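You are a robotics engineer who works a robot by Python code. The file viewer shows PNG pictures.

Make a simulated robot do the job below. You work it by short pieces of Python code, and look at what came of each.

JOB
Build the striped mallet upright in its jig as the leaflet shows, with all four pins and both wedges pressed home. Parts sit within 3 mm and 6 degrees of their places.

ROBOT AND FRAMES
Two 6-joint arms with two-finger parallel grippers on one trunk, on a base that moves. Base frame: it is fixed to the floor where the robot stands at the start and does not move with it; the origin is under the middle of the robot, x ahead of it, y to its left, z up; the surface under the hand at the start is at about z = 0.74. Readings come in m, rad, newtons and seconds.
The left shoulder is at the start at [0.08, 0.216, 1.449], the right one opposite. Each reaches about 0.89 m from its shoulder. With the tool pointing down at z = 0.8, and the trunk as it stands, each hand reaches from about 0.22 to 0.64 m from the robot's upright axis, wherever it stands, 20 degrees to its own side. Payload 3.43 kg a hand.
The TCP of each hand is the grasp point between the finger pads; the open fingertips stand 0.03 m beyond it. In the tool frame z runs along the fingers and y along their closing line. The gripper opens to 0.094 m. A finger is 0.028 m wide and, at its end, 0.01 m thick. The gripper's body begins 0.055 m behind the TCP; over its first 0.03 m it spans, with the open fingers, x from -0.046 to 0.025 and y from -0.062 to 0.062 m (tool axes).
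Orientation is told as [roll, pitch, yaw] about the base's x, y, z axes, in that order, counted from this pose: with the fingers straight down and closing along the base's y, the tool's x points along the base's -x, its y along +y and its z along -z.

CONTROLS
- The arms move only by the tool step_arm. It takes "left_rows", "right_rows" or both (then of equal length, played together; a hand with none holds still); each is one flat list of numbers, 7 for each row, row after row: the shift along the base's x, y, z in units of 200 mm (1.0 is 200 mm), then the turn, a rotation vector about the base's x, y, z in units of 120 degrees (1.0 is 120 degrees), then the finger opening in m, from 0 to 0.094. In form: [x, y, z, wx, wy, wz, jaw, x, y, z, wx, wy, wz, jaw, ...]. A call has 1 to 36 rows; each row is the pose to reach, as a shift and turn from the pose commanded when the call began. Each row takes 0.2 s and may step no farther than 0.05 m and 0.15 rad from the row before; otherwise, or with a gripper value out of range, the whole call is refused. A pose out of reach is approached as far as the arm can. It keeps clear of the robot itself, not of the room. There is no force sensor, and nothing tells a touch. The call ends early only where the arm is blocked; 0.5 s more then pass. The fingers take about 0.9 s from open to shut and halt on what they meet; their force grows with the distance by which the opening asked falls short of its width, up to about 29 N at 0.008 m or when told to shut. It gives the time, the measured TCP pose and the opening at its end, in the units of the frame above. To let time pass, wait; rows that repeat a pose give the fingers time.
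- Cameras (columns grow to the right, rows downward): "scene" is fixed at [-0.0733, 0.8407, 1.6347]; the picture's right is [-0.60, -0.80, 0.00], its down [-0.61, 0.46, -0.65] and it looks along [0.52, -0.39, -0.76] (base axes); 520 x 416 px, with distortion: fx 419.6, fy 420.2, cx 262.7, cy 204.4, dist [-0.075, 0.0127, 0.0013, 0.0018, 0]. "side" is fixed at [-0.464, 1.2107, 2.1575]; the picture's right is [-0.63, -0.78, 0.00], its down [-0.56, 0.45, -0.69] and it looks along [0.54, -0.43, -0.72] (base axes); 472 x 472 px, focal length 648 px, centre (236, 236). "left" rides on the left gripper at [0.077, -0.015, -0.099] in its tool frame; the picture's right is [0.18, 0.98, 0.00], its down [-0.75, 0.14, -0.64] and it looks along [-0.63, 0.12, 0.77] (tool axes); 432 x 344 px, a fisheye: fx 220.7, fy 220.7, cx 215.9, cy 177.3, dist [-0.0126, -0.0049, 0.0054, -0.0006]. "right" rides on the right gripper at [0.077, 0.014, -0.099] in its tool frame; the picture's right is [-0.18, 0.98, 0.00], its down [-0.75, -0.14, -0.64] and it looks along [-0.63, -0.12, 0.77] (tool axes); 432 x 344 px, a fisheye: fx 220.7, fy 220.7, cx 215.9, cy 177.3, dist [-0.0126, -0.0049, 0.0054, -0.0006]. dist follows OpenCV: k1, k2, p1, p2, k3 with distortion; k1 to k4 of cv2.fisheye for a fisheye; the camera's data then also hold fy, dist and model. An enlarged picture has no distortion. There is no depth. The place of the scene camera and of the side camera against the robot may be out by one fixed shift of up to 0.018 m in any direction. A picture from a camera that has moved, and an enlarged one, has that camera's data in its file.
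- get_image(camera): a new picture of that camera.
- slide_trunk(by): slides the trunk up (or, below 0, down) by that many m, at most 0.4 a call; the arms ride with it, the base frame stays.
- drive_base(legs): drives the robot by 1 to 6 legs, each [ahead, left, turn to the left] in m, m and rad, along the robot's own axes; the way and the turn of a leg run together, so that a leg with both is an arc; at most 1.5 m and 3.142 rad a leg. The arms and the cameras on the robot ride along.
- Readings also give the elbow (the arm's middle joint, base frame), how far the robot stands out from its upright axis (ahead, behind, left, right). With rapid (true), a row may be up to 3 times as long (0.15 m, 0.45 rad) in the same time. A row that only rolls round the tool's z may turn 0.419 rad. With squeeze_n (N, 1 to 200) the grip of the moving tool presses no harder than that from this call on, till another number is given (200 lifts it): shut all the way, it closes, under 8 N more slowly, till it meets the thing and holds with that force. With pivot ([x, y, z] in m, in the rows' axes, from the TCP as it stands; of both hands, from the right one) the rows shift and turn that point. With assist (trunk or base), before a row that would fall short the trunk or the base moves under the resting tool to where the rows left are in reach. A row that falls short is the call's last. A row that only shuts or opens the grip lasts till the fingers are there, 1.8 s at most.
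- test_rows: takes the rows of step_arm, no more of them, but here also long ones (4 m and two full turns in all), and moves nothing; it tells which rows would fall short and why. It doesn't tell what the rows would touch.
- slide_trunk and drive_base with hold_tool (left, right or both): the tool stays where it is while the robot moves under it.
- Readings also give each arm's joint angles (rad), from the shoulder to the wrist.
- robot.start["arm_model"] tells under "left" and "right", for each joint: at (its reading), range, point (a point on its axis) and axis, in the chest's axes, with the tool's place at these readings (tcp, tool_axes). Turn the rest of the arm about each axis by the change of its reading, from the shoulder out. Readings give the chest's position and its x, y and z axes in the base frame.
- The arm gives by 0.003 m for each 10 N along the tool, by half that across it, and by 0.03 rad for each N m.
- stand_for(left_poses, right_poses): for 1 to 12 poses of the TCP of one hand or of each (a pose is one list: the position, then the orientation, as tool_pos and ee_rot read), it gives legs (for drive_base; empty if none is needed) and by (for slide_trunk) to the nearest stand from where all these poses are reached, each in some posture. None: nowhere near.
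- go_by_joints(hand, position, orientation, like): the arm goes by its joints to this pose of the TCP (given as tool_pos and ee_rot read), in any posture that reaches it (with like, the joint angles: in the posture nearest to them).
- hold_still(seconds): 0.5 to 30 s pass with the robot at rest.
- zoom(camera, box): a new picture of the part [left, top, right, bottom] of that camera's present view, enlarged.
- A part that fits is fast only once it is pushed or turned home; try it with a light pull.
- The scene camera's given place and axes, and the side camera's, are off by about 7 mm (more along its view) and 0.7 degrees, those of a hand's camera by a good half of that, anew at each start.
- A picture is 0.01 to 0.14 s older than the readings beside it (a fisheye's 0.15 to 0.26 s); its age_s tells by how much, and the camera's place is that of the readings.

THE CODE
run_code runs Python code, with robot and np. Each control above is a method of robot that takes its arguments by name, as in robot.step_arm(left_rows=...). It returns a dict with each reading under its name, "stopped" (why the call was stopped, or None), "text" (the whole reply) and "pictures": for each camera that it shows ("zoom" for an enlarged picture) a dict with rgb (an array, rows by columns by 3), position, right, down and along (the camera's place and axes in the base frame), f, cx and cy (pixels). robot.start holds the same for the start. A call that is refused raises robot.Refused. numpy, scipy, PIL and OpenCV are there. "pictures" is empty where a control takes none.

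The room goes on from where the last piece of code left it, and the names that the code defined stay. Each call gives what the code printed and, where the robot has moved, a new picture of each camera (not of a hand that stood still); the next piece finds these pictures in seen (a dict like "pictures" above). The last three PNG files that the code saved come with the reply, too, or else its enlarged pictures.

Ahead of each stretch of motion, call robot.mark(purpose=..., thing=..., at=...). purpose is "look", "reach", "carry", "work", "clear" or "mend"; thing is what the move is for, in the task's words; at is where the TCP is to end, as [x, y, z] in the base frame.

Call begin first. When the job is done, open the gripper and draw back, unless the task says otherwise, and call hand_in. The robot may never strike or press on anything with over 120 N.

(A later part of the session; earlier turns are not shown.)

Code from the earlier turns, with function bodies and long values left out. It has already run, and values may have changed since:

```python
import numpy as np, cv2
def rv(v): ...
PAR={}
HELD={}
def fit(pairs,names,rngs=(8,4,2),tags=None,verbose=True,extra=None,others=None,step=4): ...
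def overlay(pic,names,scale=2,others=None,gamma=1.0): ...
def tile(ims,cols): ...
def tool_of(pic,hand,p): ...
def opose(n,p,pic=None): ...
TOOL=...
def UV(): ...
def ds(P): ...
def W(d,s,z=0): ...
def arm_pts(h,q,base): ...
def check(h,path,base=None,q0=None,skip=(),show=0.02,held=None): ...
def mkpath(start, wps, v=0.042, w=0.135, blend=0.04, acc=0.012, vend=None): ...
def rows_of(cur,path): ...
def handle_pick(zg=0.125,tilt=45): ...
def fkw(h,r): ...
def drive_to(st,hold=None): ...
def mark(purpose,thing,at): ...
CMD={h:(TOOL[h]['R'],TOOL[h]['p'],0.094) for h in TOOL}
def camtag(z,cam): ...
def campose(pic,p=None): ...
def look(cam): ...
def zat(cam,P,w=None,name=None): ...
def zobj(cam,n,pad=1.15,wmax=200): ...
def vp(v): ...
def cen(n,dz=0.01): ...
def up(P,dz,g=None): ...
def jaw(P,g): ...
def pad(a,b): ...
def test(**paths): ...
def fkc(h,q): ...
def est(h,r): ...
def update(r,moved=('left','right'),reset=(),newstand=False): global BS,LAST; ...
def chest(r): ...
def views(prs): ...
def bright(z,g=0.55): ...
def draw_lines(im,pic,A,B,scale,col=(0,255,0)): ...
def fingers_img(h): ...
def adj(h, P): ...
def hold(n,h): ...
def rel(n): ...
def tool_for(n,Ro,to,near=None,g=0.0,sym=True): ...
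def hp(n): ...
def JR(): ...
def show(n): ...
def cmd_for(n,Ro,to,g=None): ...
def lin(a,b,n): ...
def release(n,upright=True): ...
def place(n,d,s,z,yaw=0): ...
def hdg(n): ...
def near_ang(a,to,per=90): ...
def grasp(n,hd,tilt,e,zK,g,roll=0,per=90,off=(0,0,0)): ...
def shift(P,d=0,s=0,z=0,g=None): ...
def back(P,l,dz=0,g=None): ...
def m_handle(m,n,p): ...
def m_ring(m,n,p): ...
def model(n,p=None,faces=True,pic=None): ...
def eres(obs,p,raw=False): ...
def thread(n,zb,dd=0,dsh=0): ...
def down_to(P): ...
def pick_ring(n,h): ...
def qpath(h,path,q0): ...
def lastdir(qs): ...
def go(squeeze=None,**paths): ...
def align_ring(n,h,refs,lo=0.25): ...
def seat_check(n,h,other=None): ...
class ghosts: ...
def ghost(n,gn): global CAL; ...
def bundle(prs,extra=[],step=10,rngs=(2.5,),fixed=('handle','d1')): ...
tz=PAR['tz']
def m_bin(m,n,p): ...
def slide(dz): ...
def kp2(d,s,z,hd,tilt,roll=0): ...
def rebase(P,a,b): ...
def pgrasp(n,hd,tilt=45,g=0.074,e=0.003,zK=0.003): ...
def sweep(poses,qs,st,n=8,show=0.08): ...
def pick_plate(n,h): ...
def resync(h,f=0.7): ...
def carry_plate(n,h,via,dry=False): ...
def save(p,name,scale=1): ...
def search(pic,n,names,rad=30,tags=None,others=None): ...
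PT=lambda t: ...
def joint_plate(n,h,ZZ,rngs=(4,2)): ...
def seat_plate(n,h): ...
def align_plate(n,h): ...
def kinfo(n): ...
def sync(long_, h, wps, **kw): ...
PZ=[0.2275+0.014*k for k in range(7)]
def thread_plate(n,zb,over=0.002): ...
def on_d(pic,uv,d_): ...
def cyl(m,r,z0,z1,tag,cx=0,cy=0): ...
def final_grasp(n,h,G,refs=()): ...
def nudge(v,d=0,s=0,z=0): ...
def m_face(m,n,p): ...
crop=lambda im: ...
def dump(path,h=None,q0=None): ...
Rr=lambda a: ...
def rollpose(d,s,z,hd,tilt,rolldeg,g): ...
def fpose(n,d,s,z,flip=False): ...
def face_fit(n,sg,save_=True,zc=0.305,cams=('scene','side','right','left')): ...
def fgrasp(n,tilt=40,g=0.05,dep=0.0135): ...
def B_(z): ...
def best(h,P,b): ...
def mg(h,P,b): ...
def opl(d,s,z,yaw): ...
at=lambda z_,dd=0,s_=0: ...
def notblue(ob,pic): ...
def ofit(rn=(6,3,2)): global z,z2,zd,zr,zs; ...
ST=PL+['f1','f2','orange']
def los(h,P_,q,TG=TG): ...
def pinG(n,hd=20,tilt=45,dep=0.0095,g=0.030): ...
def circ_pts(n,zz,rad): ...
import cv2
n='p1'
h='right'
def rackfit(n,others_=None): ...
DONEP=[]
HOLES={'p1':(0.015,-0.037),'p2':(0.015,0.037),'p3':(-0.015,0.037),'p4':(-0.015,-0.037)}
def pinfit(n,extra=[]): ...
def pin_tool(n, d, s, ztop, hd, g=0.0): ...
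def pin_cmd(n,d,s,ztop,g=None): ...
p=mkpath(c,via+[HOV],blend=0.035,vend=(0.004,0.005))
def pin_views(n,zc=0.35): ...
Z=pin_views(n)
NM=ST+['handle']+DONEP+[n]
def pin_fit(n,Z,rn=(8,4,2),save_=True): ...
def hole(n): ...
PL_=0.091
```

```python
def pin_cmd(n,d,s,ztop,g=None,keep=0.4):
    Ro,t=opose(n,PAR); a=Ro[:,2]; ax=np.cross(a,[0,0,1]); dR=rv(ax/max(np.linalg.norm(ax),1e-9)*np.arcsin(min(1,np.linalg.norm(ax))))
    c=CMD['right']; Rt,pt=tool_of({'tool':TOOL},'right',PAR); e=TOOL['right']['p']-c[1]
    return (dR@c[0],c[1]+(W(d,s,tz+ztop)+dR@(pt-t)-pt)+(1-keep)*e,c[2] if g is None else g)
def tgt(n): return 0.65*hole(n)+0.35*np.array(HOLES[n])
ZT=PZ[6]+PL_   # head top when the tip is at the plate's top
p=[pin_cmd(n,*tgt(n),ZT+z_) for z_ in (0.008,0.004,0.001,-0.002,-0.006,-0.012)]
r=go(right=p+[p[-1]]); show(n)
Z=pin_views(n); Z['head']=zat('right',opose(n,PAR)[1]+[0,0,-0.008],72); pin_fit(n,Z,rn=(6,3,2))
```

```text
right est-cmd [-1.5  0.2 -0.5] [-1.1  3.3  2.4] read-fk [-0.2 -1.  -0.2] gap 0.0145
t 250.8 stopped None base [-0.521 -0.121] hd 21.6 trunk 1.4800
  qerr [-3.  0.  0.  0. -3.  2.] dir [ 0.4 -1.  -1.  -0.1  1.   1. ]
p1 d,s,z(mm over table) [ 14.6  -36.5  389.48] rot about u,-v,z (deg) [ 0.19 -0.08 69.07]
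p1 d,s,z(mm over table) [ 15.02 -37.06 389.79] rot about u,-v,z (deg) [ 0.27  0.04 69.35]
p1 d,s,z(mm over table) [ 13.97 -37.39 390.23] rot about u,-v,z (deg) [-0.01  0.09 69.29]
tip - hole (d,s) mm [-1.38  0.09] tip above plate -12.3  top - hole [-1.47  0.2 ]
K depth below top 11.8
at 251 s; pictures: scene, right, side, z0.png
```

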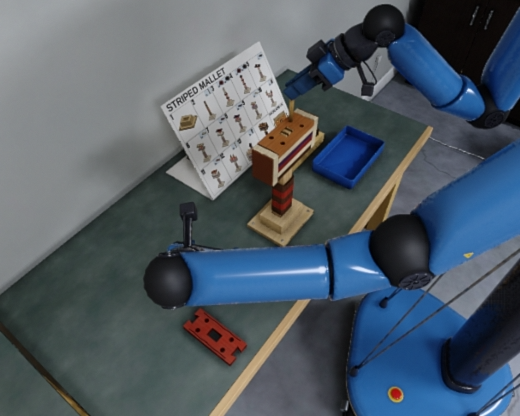

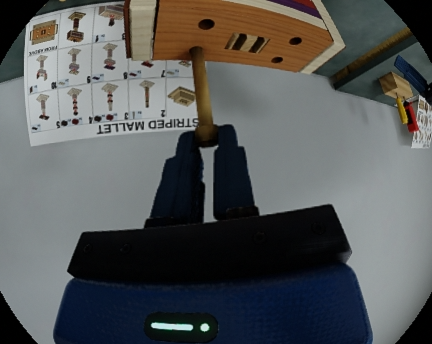

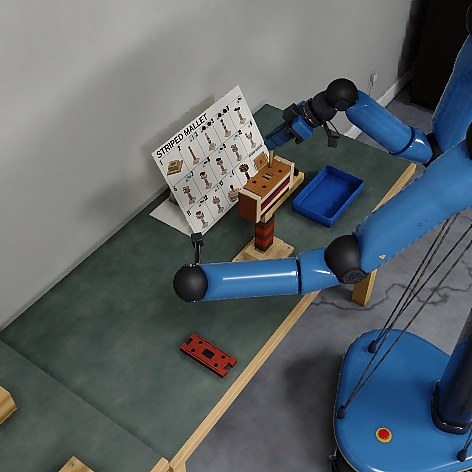

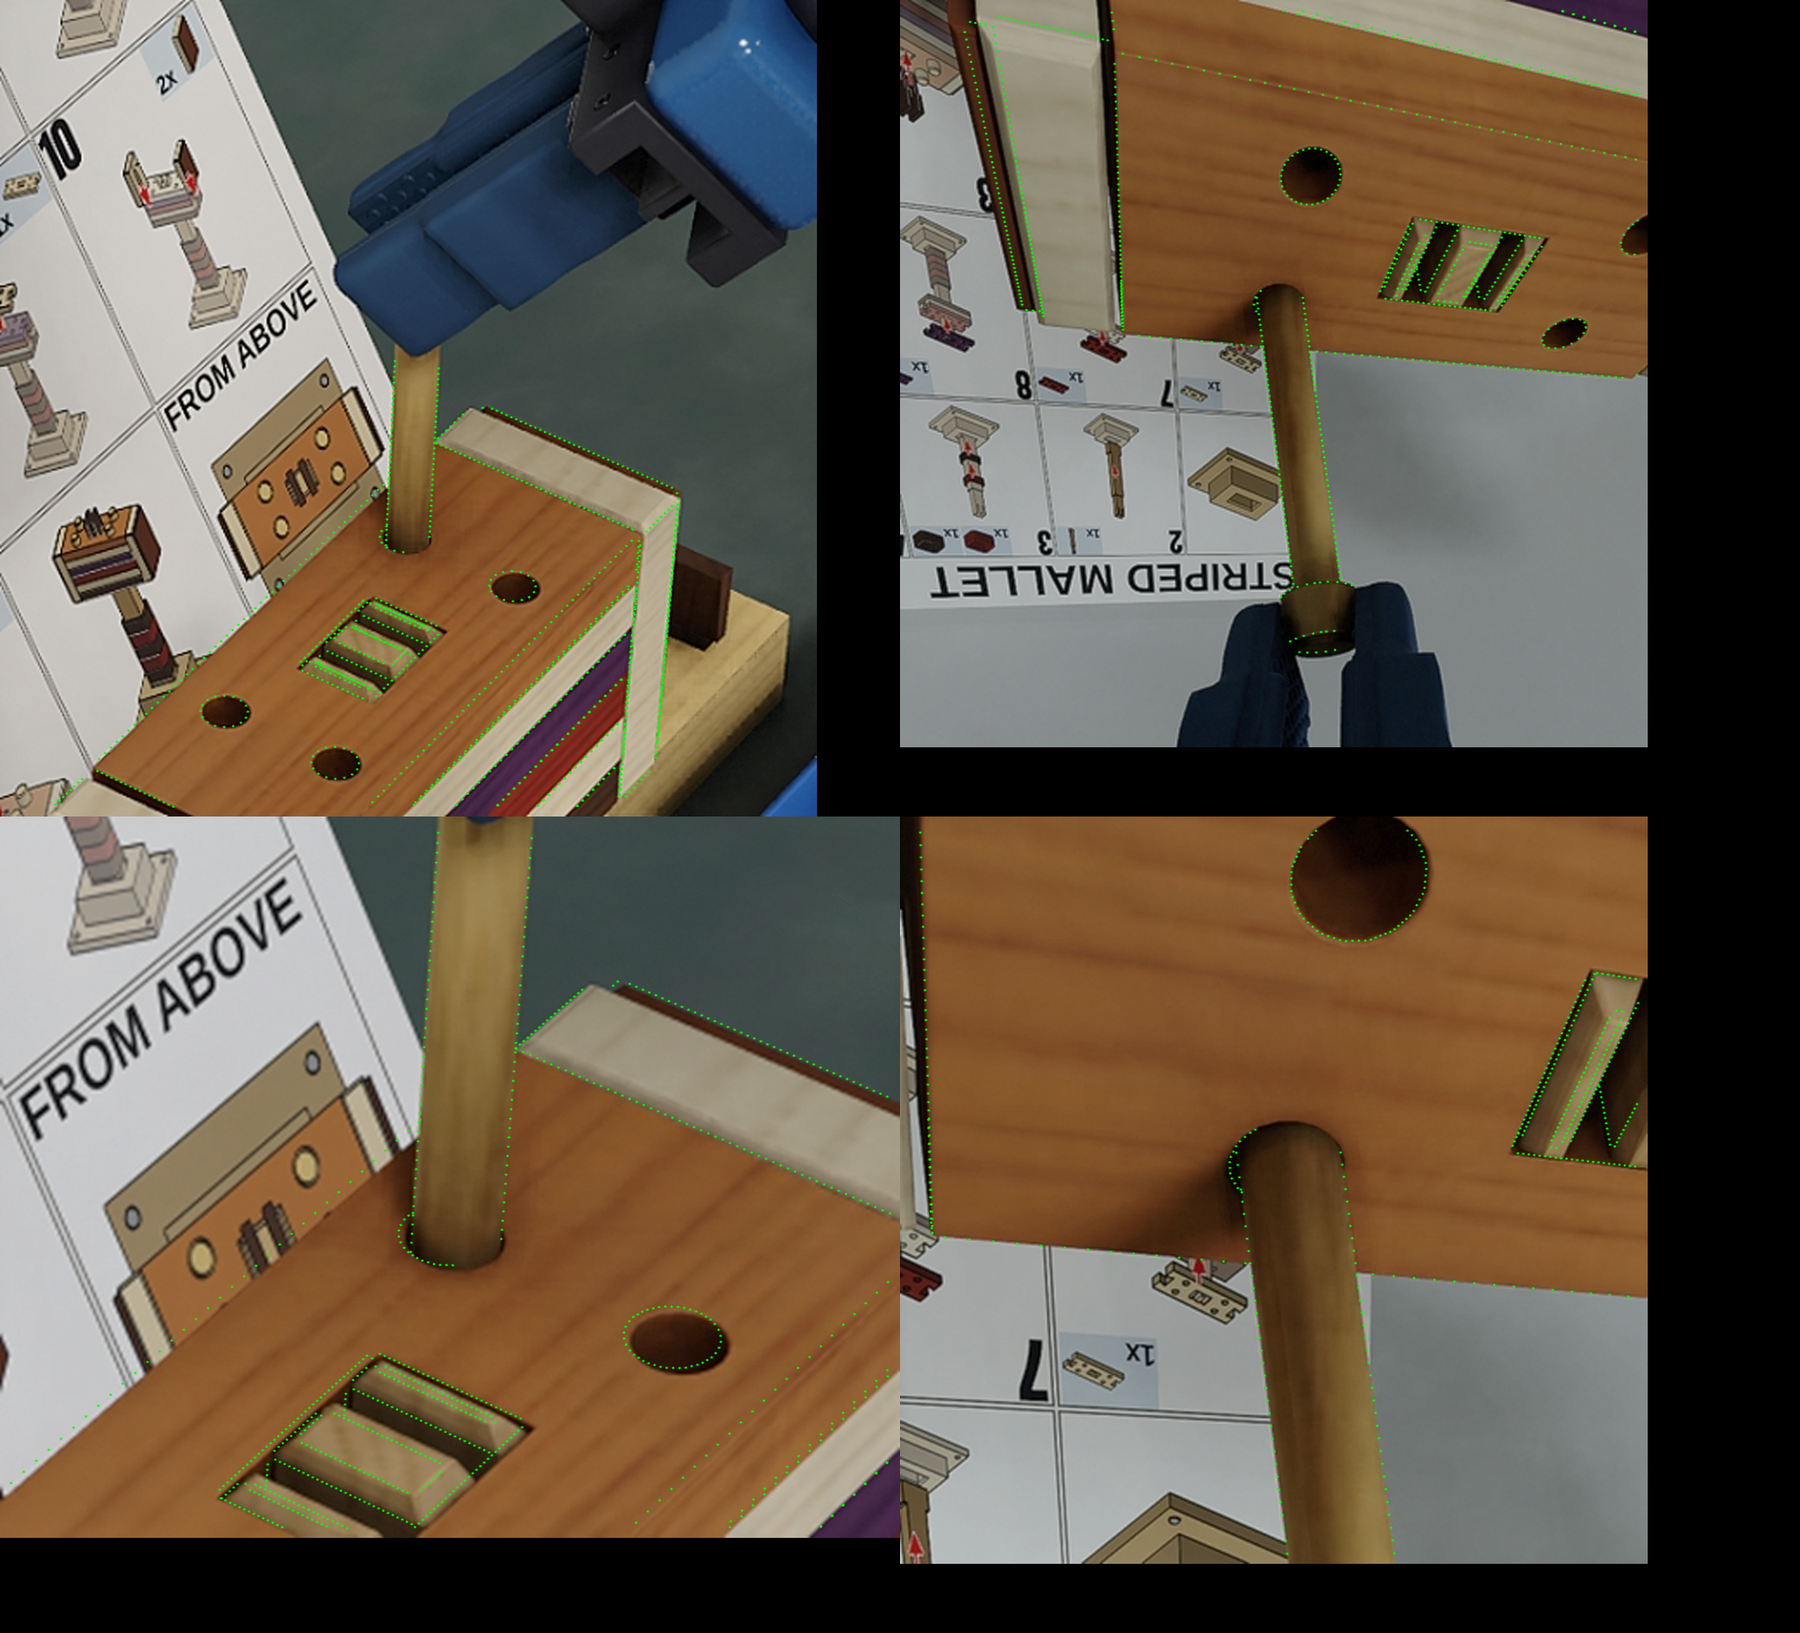

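```python
ZHOME=PZ[6]+0.012
z0=opose(n,PAR)[1][2]-tz
zs_=list(np.linspace(z0-0.004,ZHOME+0.008,7))+[ZHOME+0.003]
p=[pin_cmd(n,0.015,-0.0372,z_,keep=0.7) for z_ in zs_]
mark('work','first pin',pin_cmd(n,0.015,-0.0372,ZHOME)[1])
r=go(right=p+[p[-1]]); show(n)
def seat_views(n,tag='z0.png'):
    d_,s_=HOLES[n]; NM=ST+['handle']+DONEP+([n] if n not in DONEP else [])
    Z=dict(hand=zat('right',W(d_,s_,tz+PZ[6]),170),hand2=zat('right',W(d_,s_,tz+PZ[6]+0.008),72),scene=zat('scene',W(d_,s_*0.5,tz+PZ[6]),60),side=zat('side',W(d_,s_*0.5,tz+PZ[6]),60))
    vr=TOOL['right']['view']
    fit([(Z['hand'],x) for x in ST],vp(vr),rngs=(8,4,2),others=NM,verbose=False); show(n)
    if n in HELD:
        fit([(Z['hand2'],n)],hp(n)[:3],rngs=(6,3,2),others=NM,verbose=False); show(n)
        Rr_,tr_=rel(n); k_=Rr_.T@(np.array([0.014,0,0.03])-tr_); print('K depth below top %.1f'%(-k_[2]*1000))
    print('head above plate %.1f'%((opose(n,PAR)[1][2]-tz-ZHOME)*1000))
    save(tile([overlay(Z['hand'],NM,2,gamma=0.7),cv2.resize((255*(Z['hand2']['rgb']/255.)**0.6).astype(np.uint8),None,fx=2,fy=2,interpolation=cv2.INTER_CUBIC),overlay(Z['scene'],NM,2,gamma=0.8),overlay(Z['hand2'],NM,2,gamma=0.6)],2),tag)
    return Z
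place('orange',0,-0.0004,PZ[5])
Z=seat_views(n)
```

```text
right est-cmd [-0.9 -0.3  4.1] [ 5.  -5.8  1.8] read-fk [-0.5 -0.4 -0.2] gap 0.0145
t 252.8 stopped None base [-0.521 -0.121] hd 21.6 trunk 1.4800
  qerr [-1. -2. 12. -0. -2. -2.] dir [ 0.3 -1.  -1.  -1.   1.   1. ]
p1 d,s,z(mm over table) [ 14.87 -37.04 330.66] rot about u,-v,z (deg) [-0.71  0.07 69.  ]
p1 d,s,z(mm over table) [ 14.87 -36.55 332.87] rot about u,-v,z (deg) [-0.63  0.05 69.14]
p1 d,s,z(mm over table) [ 14.74 -36.65 333.05] rot about u,-v,z (deg) [-0.63  0.05 69.14]
K depth below top 12.0
head above plate 9.5
at 253 s; pictures: scene, right, side, z0.png
```

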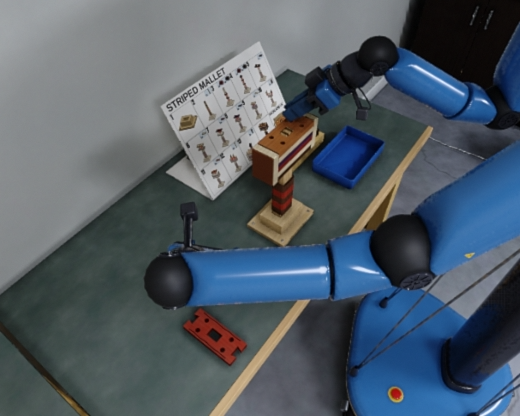

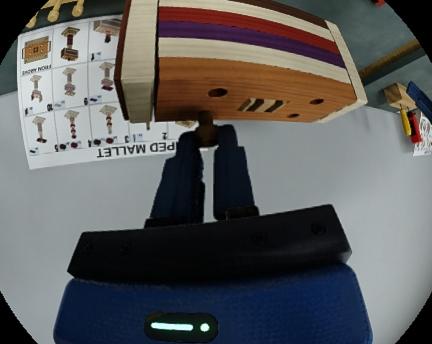

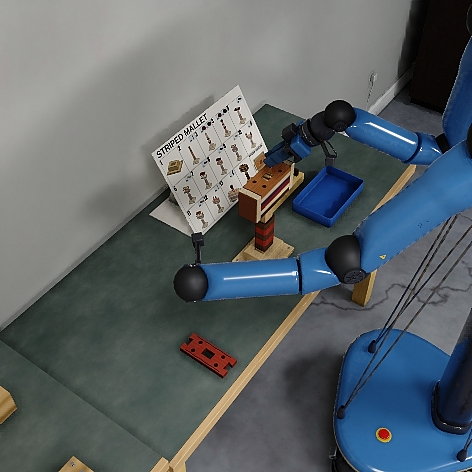

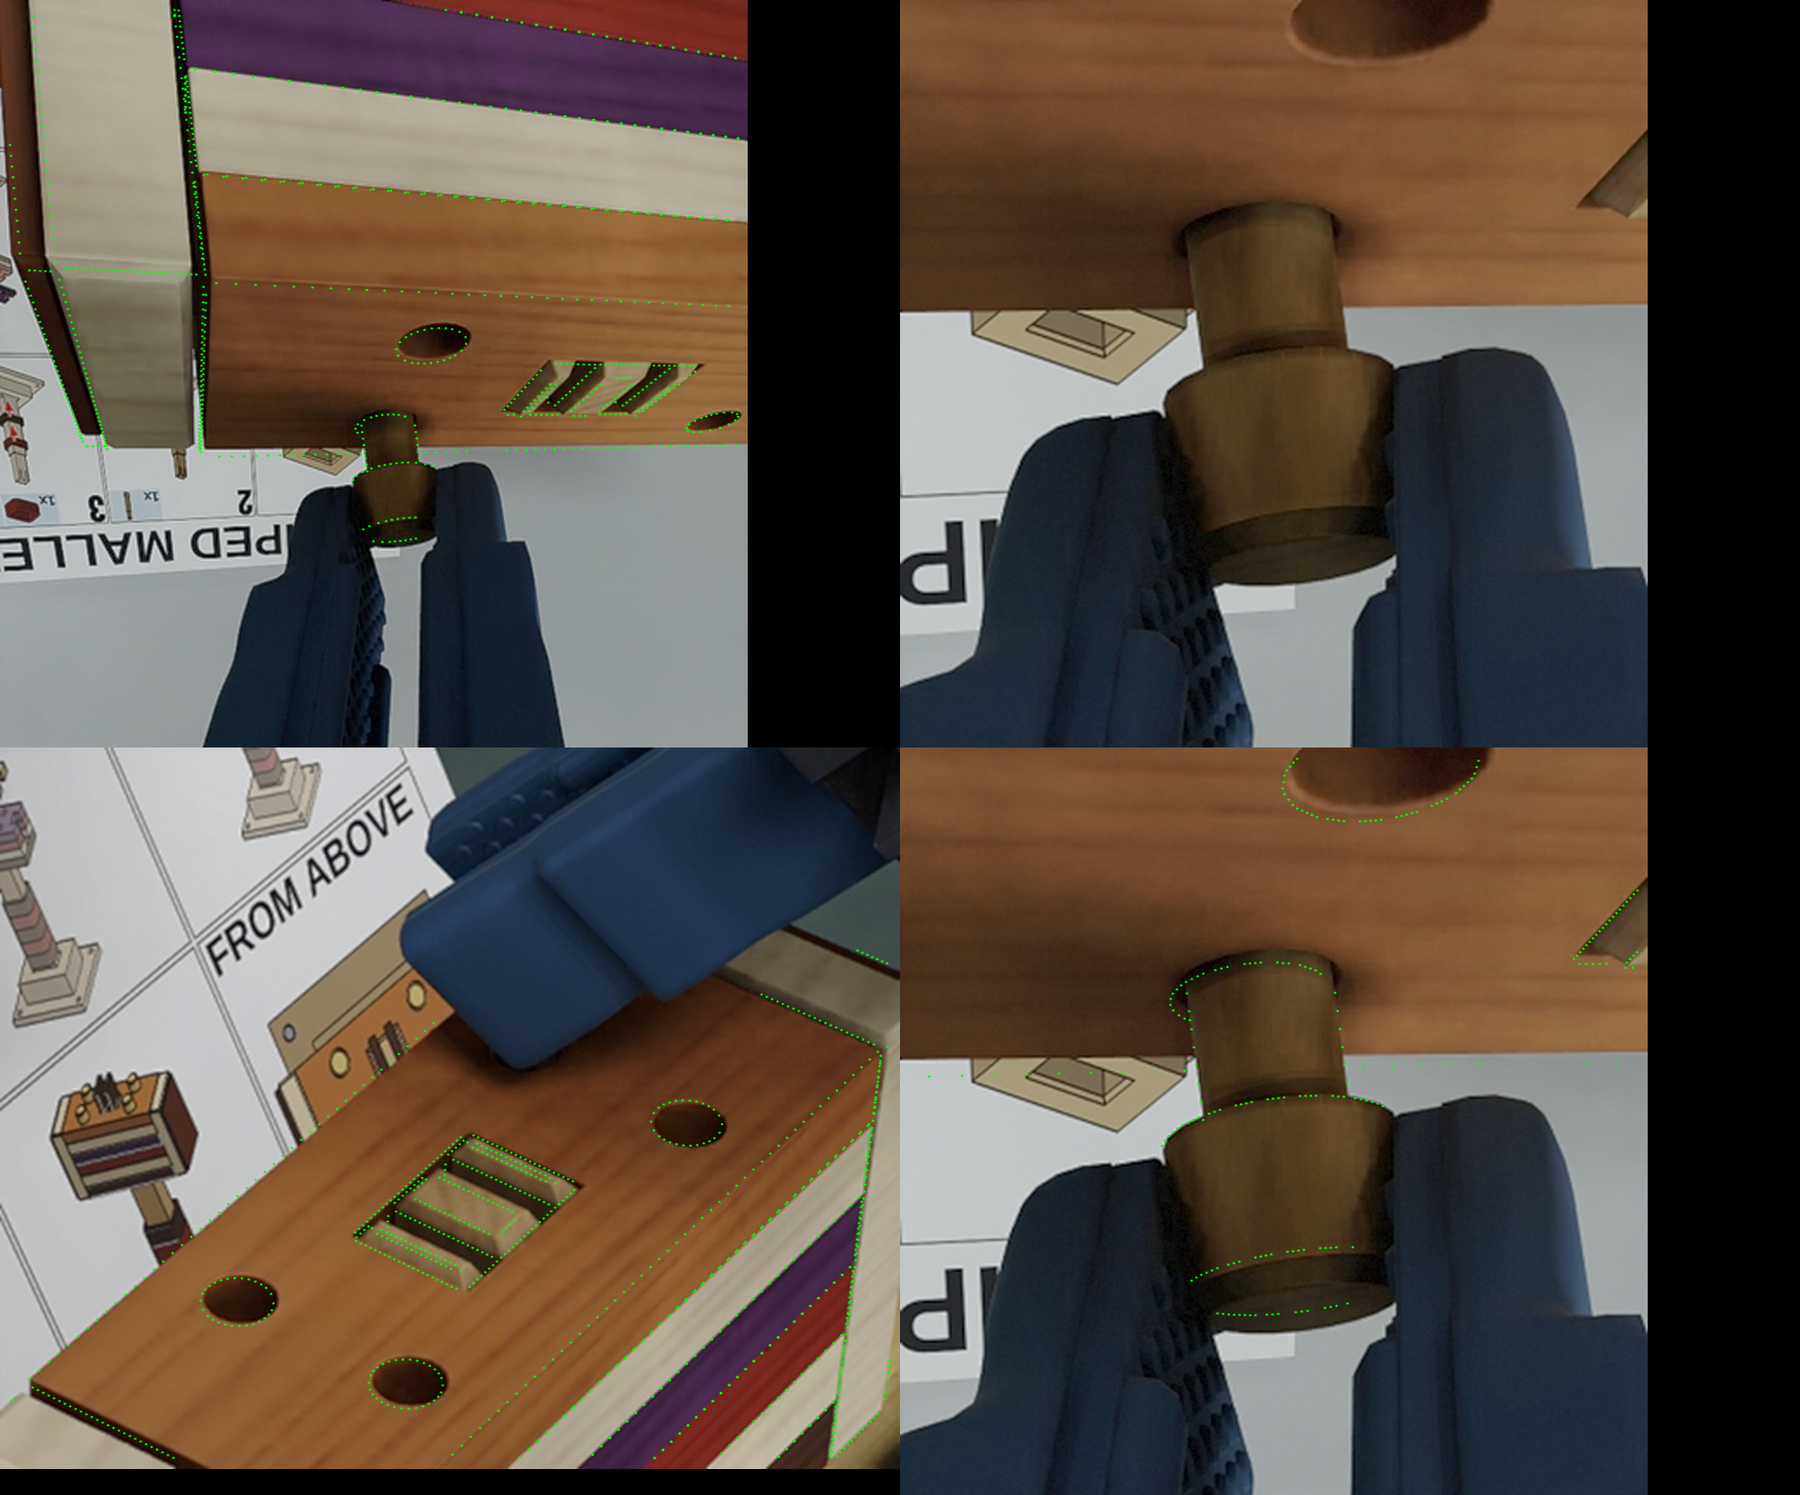

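```python
c=CMD[h]; C0=c; print(np.round(ds(c[1]),4), np.round(ds(TOOL[h]['p']),4))
r=go(right=[up(c,-0.002),up(c,-0.004),up(c,-0.006),up(c,-0.006),up(c,-0.006)]); show(n)
Z=seat_views(n)
```

```text
[ 0.0054 -0.0422  1.087 ] [ 0.0044 -0.0423  1.0911]
right est-cmd [-0.2 -0.3  5.1] [ 4.8 -4.4  1.5] read-fk [-1.  -0.2 -1.5] gap 0.0145
t 253.8 stopped None base [-0.521 -0.121] hd 21.6 trunk 1.4800
  qerr [ 1.  2. 14.  1. -8. -3.] dir [ 0.  -1.  -1.  -0.2  1.   0.9]
p1 d,s,z(mm over table) [ 15.4  -37.34 325.82] rot about u,-v,z (deg) [-0.64  0.01 68.98]
p1 d,s,z(mm over table) [ 13.61 -36.1  326.98] rot about u,-v,z (deg) [-0.44  0.38 69.06]
p1 d,s,z(mm over table) [  8.8  -37.39 328.64] rot about u,-v,z (deg) [-0.44  0.38 69.06]
K depth below top 13.7
head above plate 5.1
at 254 s; pictures: scene, right, side, z0.png
```

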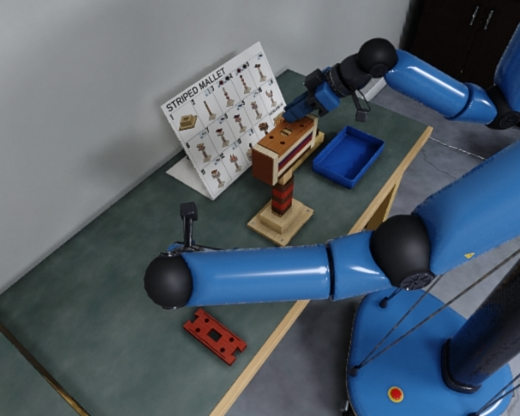

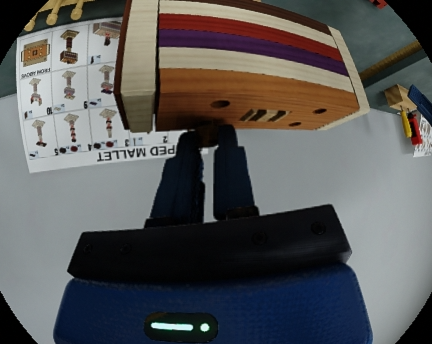

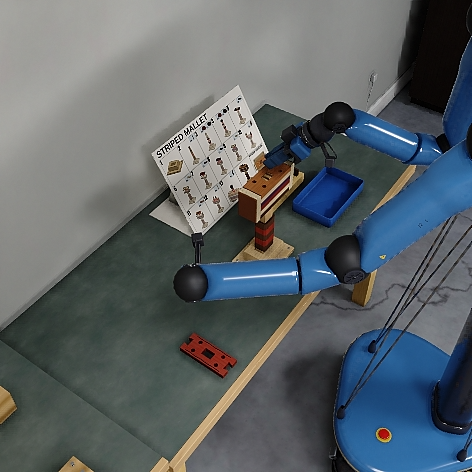

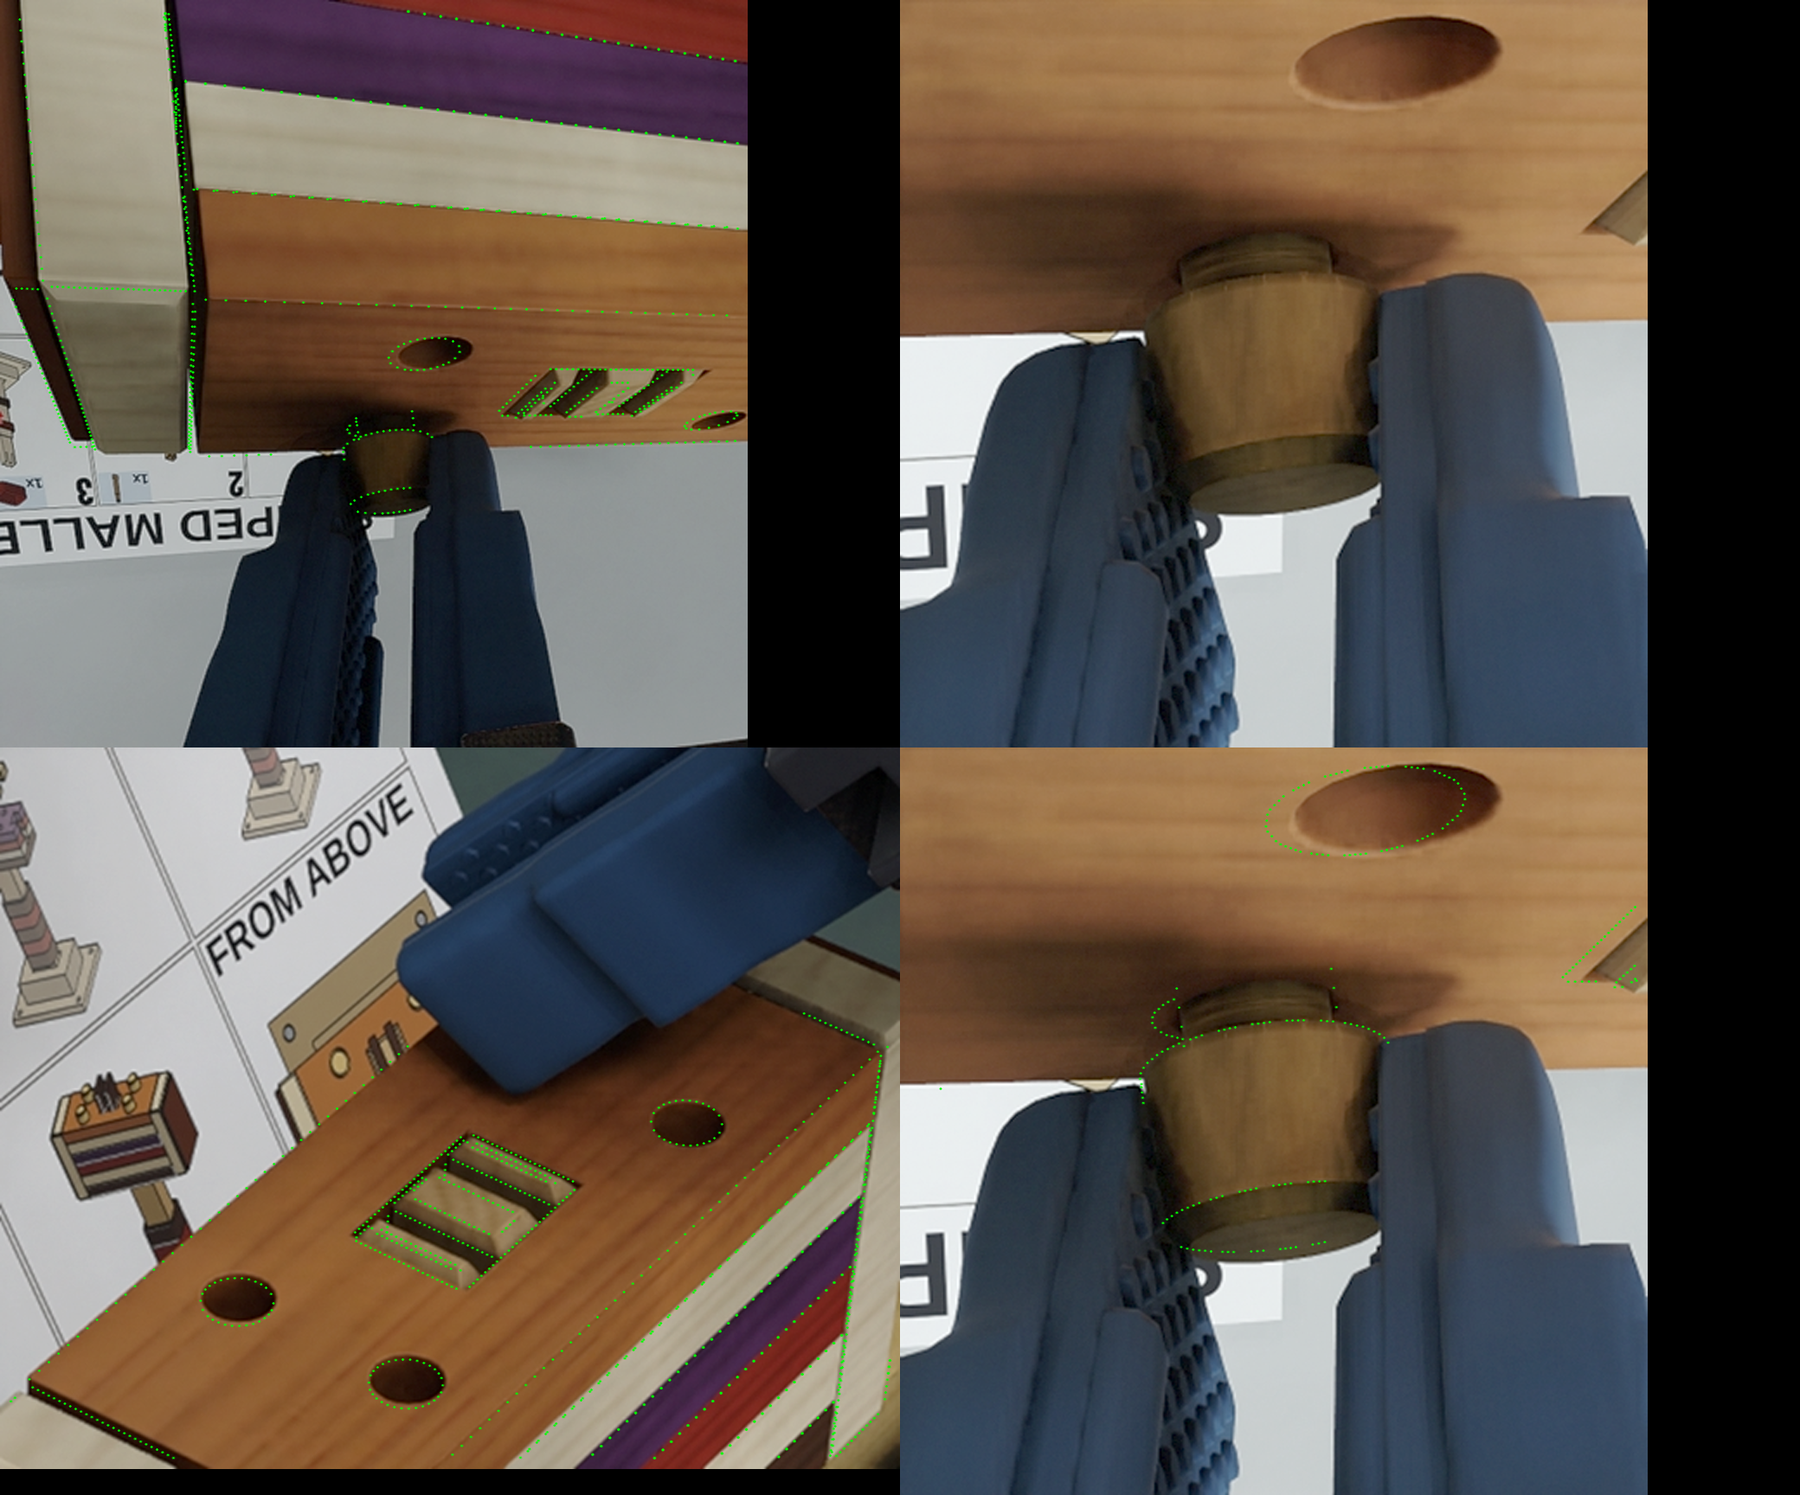

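```python
def reset_hand(n):
    for k_ in hp(n): PAR[k_]=0.0
reset_hand(n)
c=CMD[h]
r=go(right=[up(c,-0.002),up(c,-0.0045),up(c,-0.007),up(c,-0.007),up(c,-0.007)]); show(n)
def seat_views(n,tag='z0.png'):
    d_,s_=HOLES[n]; NM=ST+['handle']+DONEP+([n] if n not in DONEP else [])
    Z=dict(hand=zat('right',W(d_,s_,tz+PZ[6]),170),hand2=zat('right',W(d_,s_,tz+PZ[6]+0.008),72),scene=zat('scene',W(d_,s_*0.5,tz+PZ[6]),60),side=zat('side',W(d_,s_*0.5,tz+PZ[6]),60))
    big=lambda z_,g_:cv2.resize((255*(z_['rgb']/255.)**g_).astype(np.uint8),None,fx=2,fy=2,interpolation=cv2.INTER_CUBIC)
    print('head above plate by FK %.1f, arm gives %.1f'%((opose(n,PAR)[1][2]-tz-ZHOME)*1000,(TOOL['right']['p'][2]-CMD['right'][1][2])*1000))
    save(tile([overlay(Z['hand'],NM,2,gamma=0.7),big(Z['hand2'],0.55),overlay(Z['scene'],NM,2,gamma=0.8),big(Z['side'],0.7)],2),tag)
    return Z
Z=seat_views(n)
```

```text
right est-cmd [-0.7  0.1  8.2] [ 12.3 -11.6   1. ] read-fk [-1.2 -0.6 -1.2] gap 0.0145
t 254.9 stopped None base [-0.521 -0.121] hd 21.6 trunk 1.4800
  qerr [-2. -1. 21. -3. -4.  0.] dir [ 0.  -1.  -1.  -0.3  1.   1. ]
p1 d,s,z(mm over table) [ 16.23 -36.27 321.7 ] rot about u,-v,z (deg) [-0.99  0.5  69.06]
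head above plate by FK -1.8, arm gives 8.2
at 255 s; pictures: scene, right, side, z0.png
```

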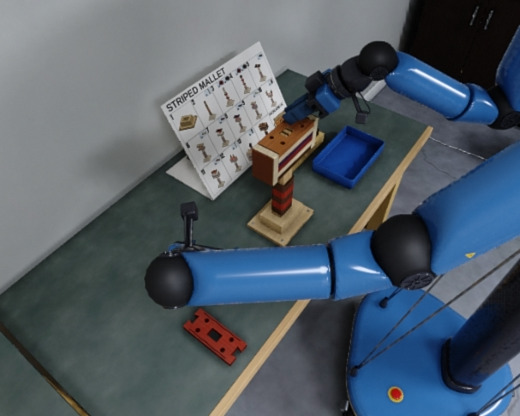

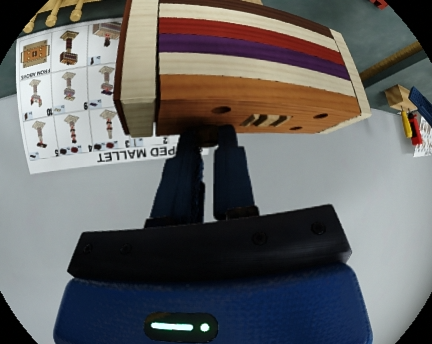

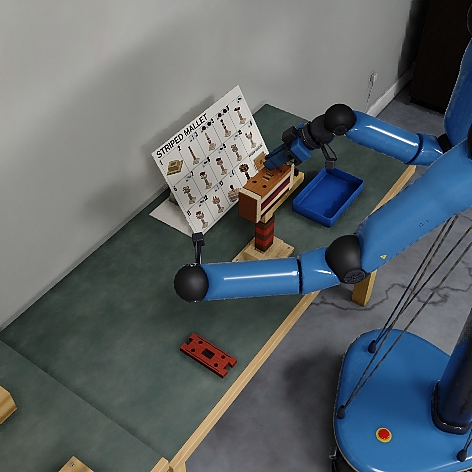

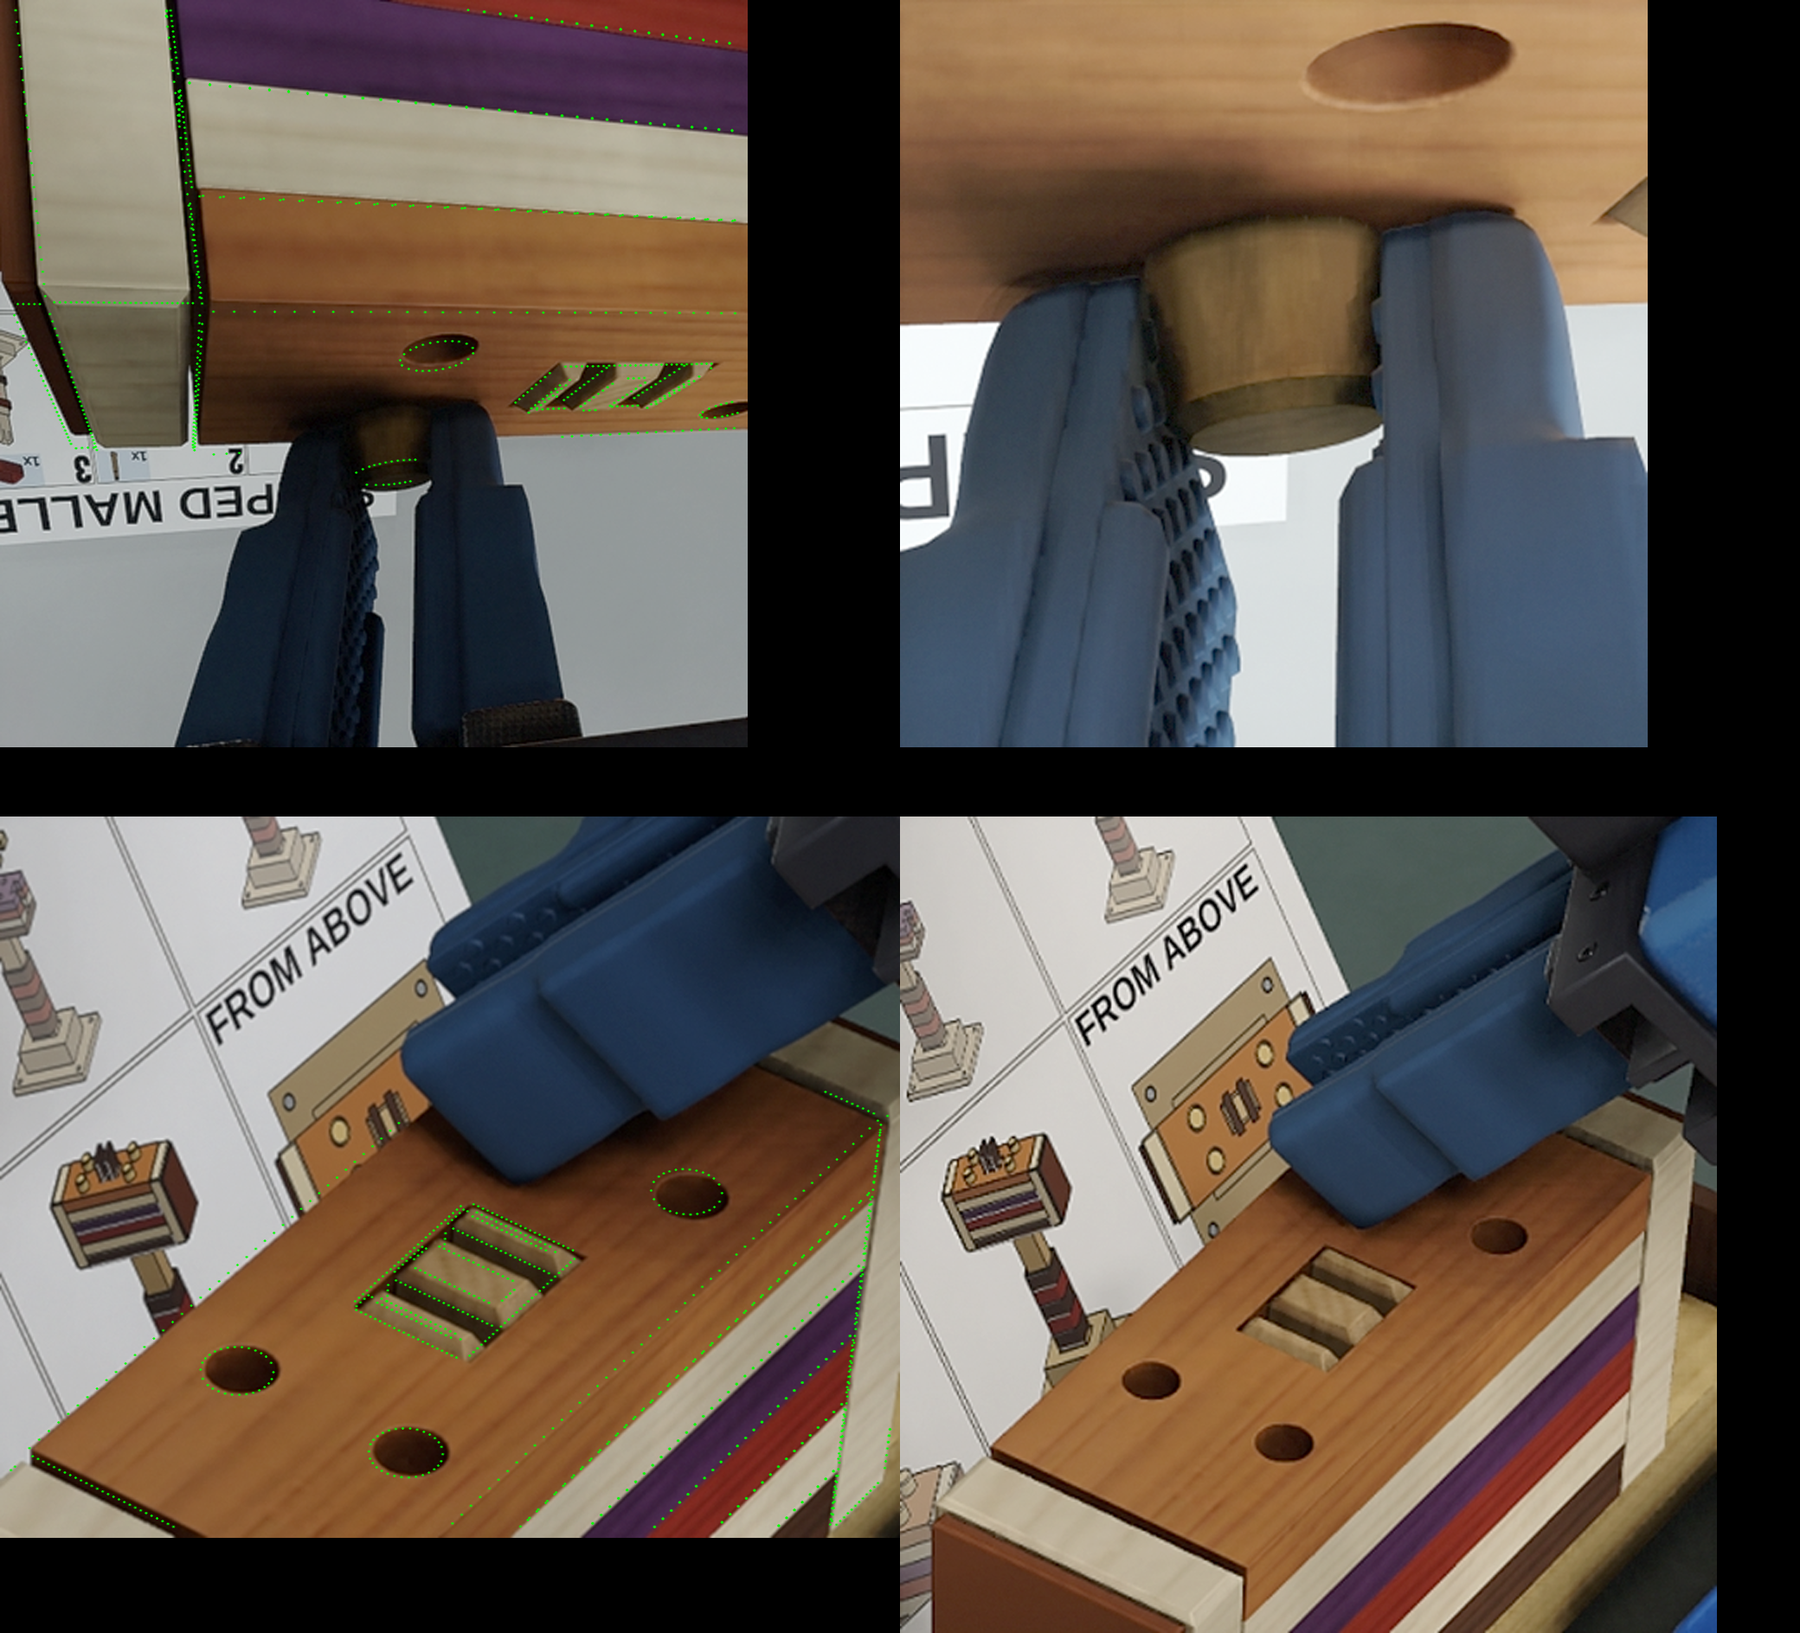

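```python
c=CMD[h]
r=go(right=[up(c,0.005),up(c,0.009),up(c,0.0115),up(c,0.0115),up(c,0.0115)]); show(n)
Z=seat_views(n)
```

```text
right est-cmd [-1.3 -0.5 -0.8] [-5.   5.6  3.3] read-fk [ 0.9 -0.8 -0.4] gap 0.0145
t 256.3 stopped None base [-0.521 -0.121] hd 21.6 trunk 1.4800
  qerr [-1. -0.  1.  3. -8. -3.] dir [-0.   1.   1.   0.5 -1.  -1. ]
p1 d,s,z(mm over table) [ 15.11 -36.86 323.89] rot about u,-v,z (deg) [ 0.49  0.36 69.2 ]
head above plate by FK 0.4, arm gives -0.8
at 256 s; pictures: scene, side, z0.png
```

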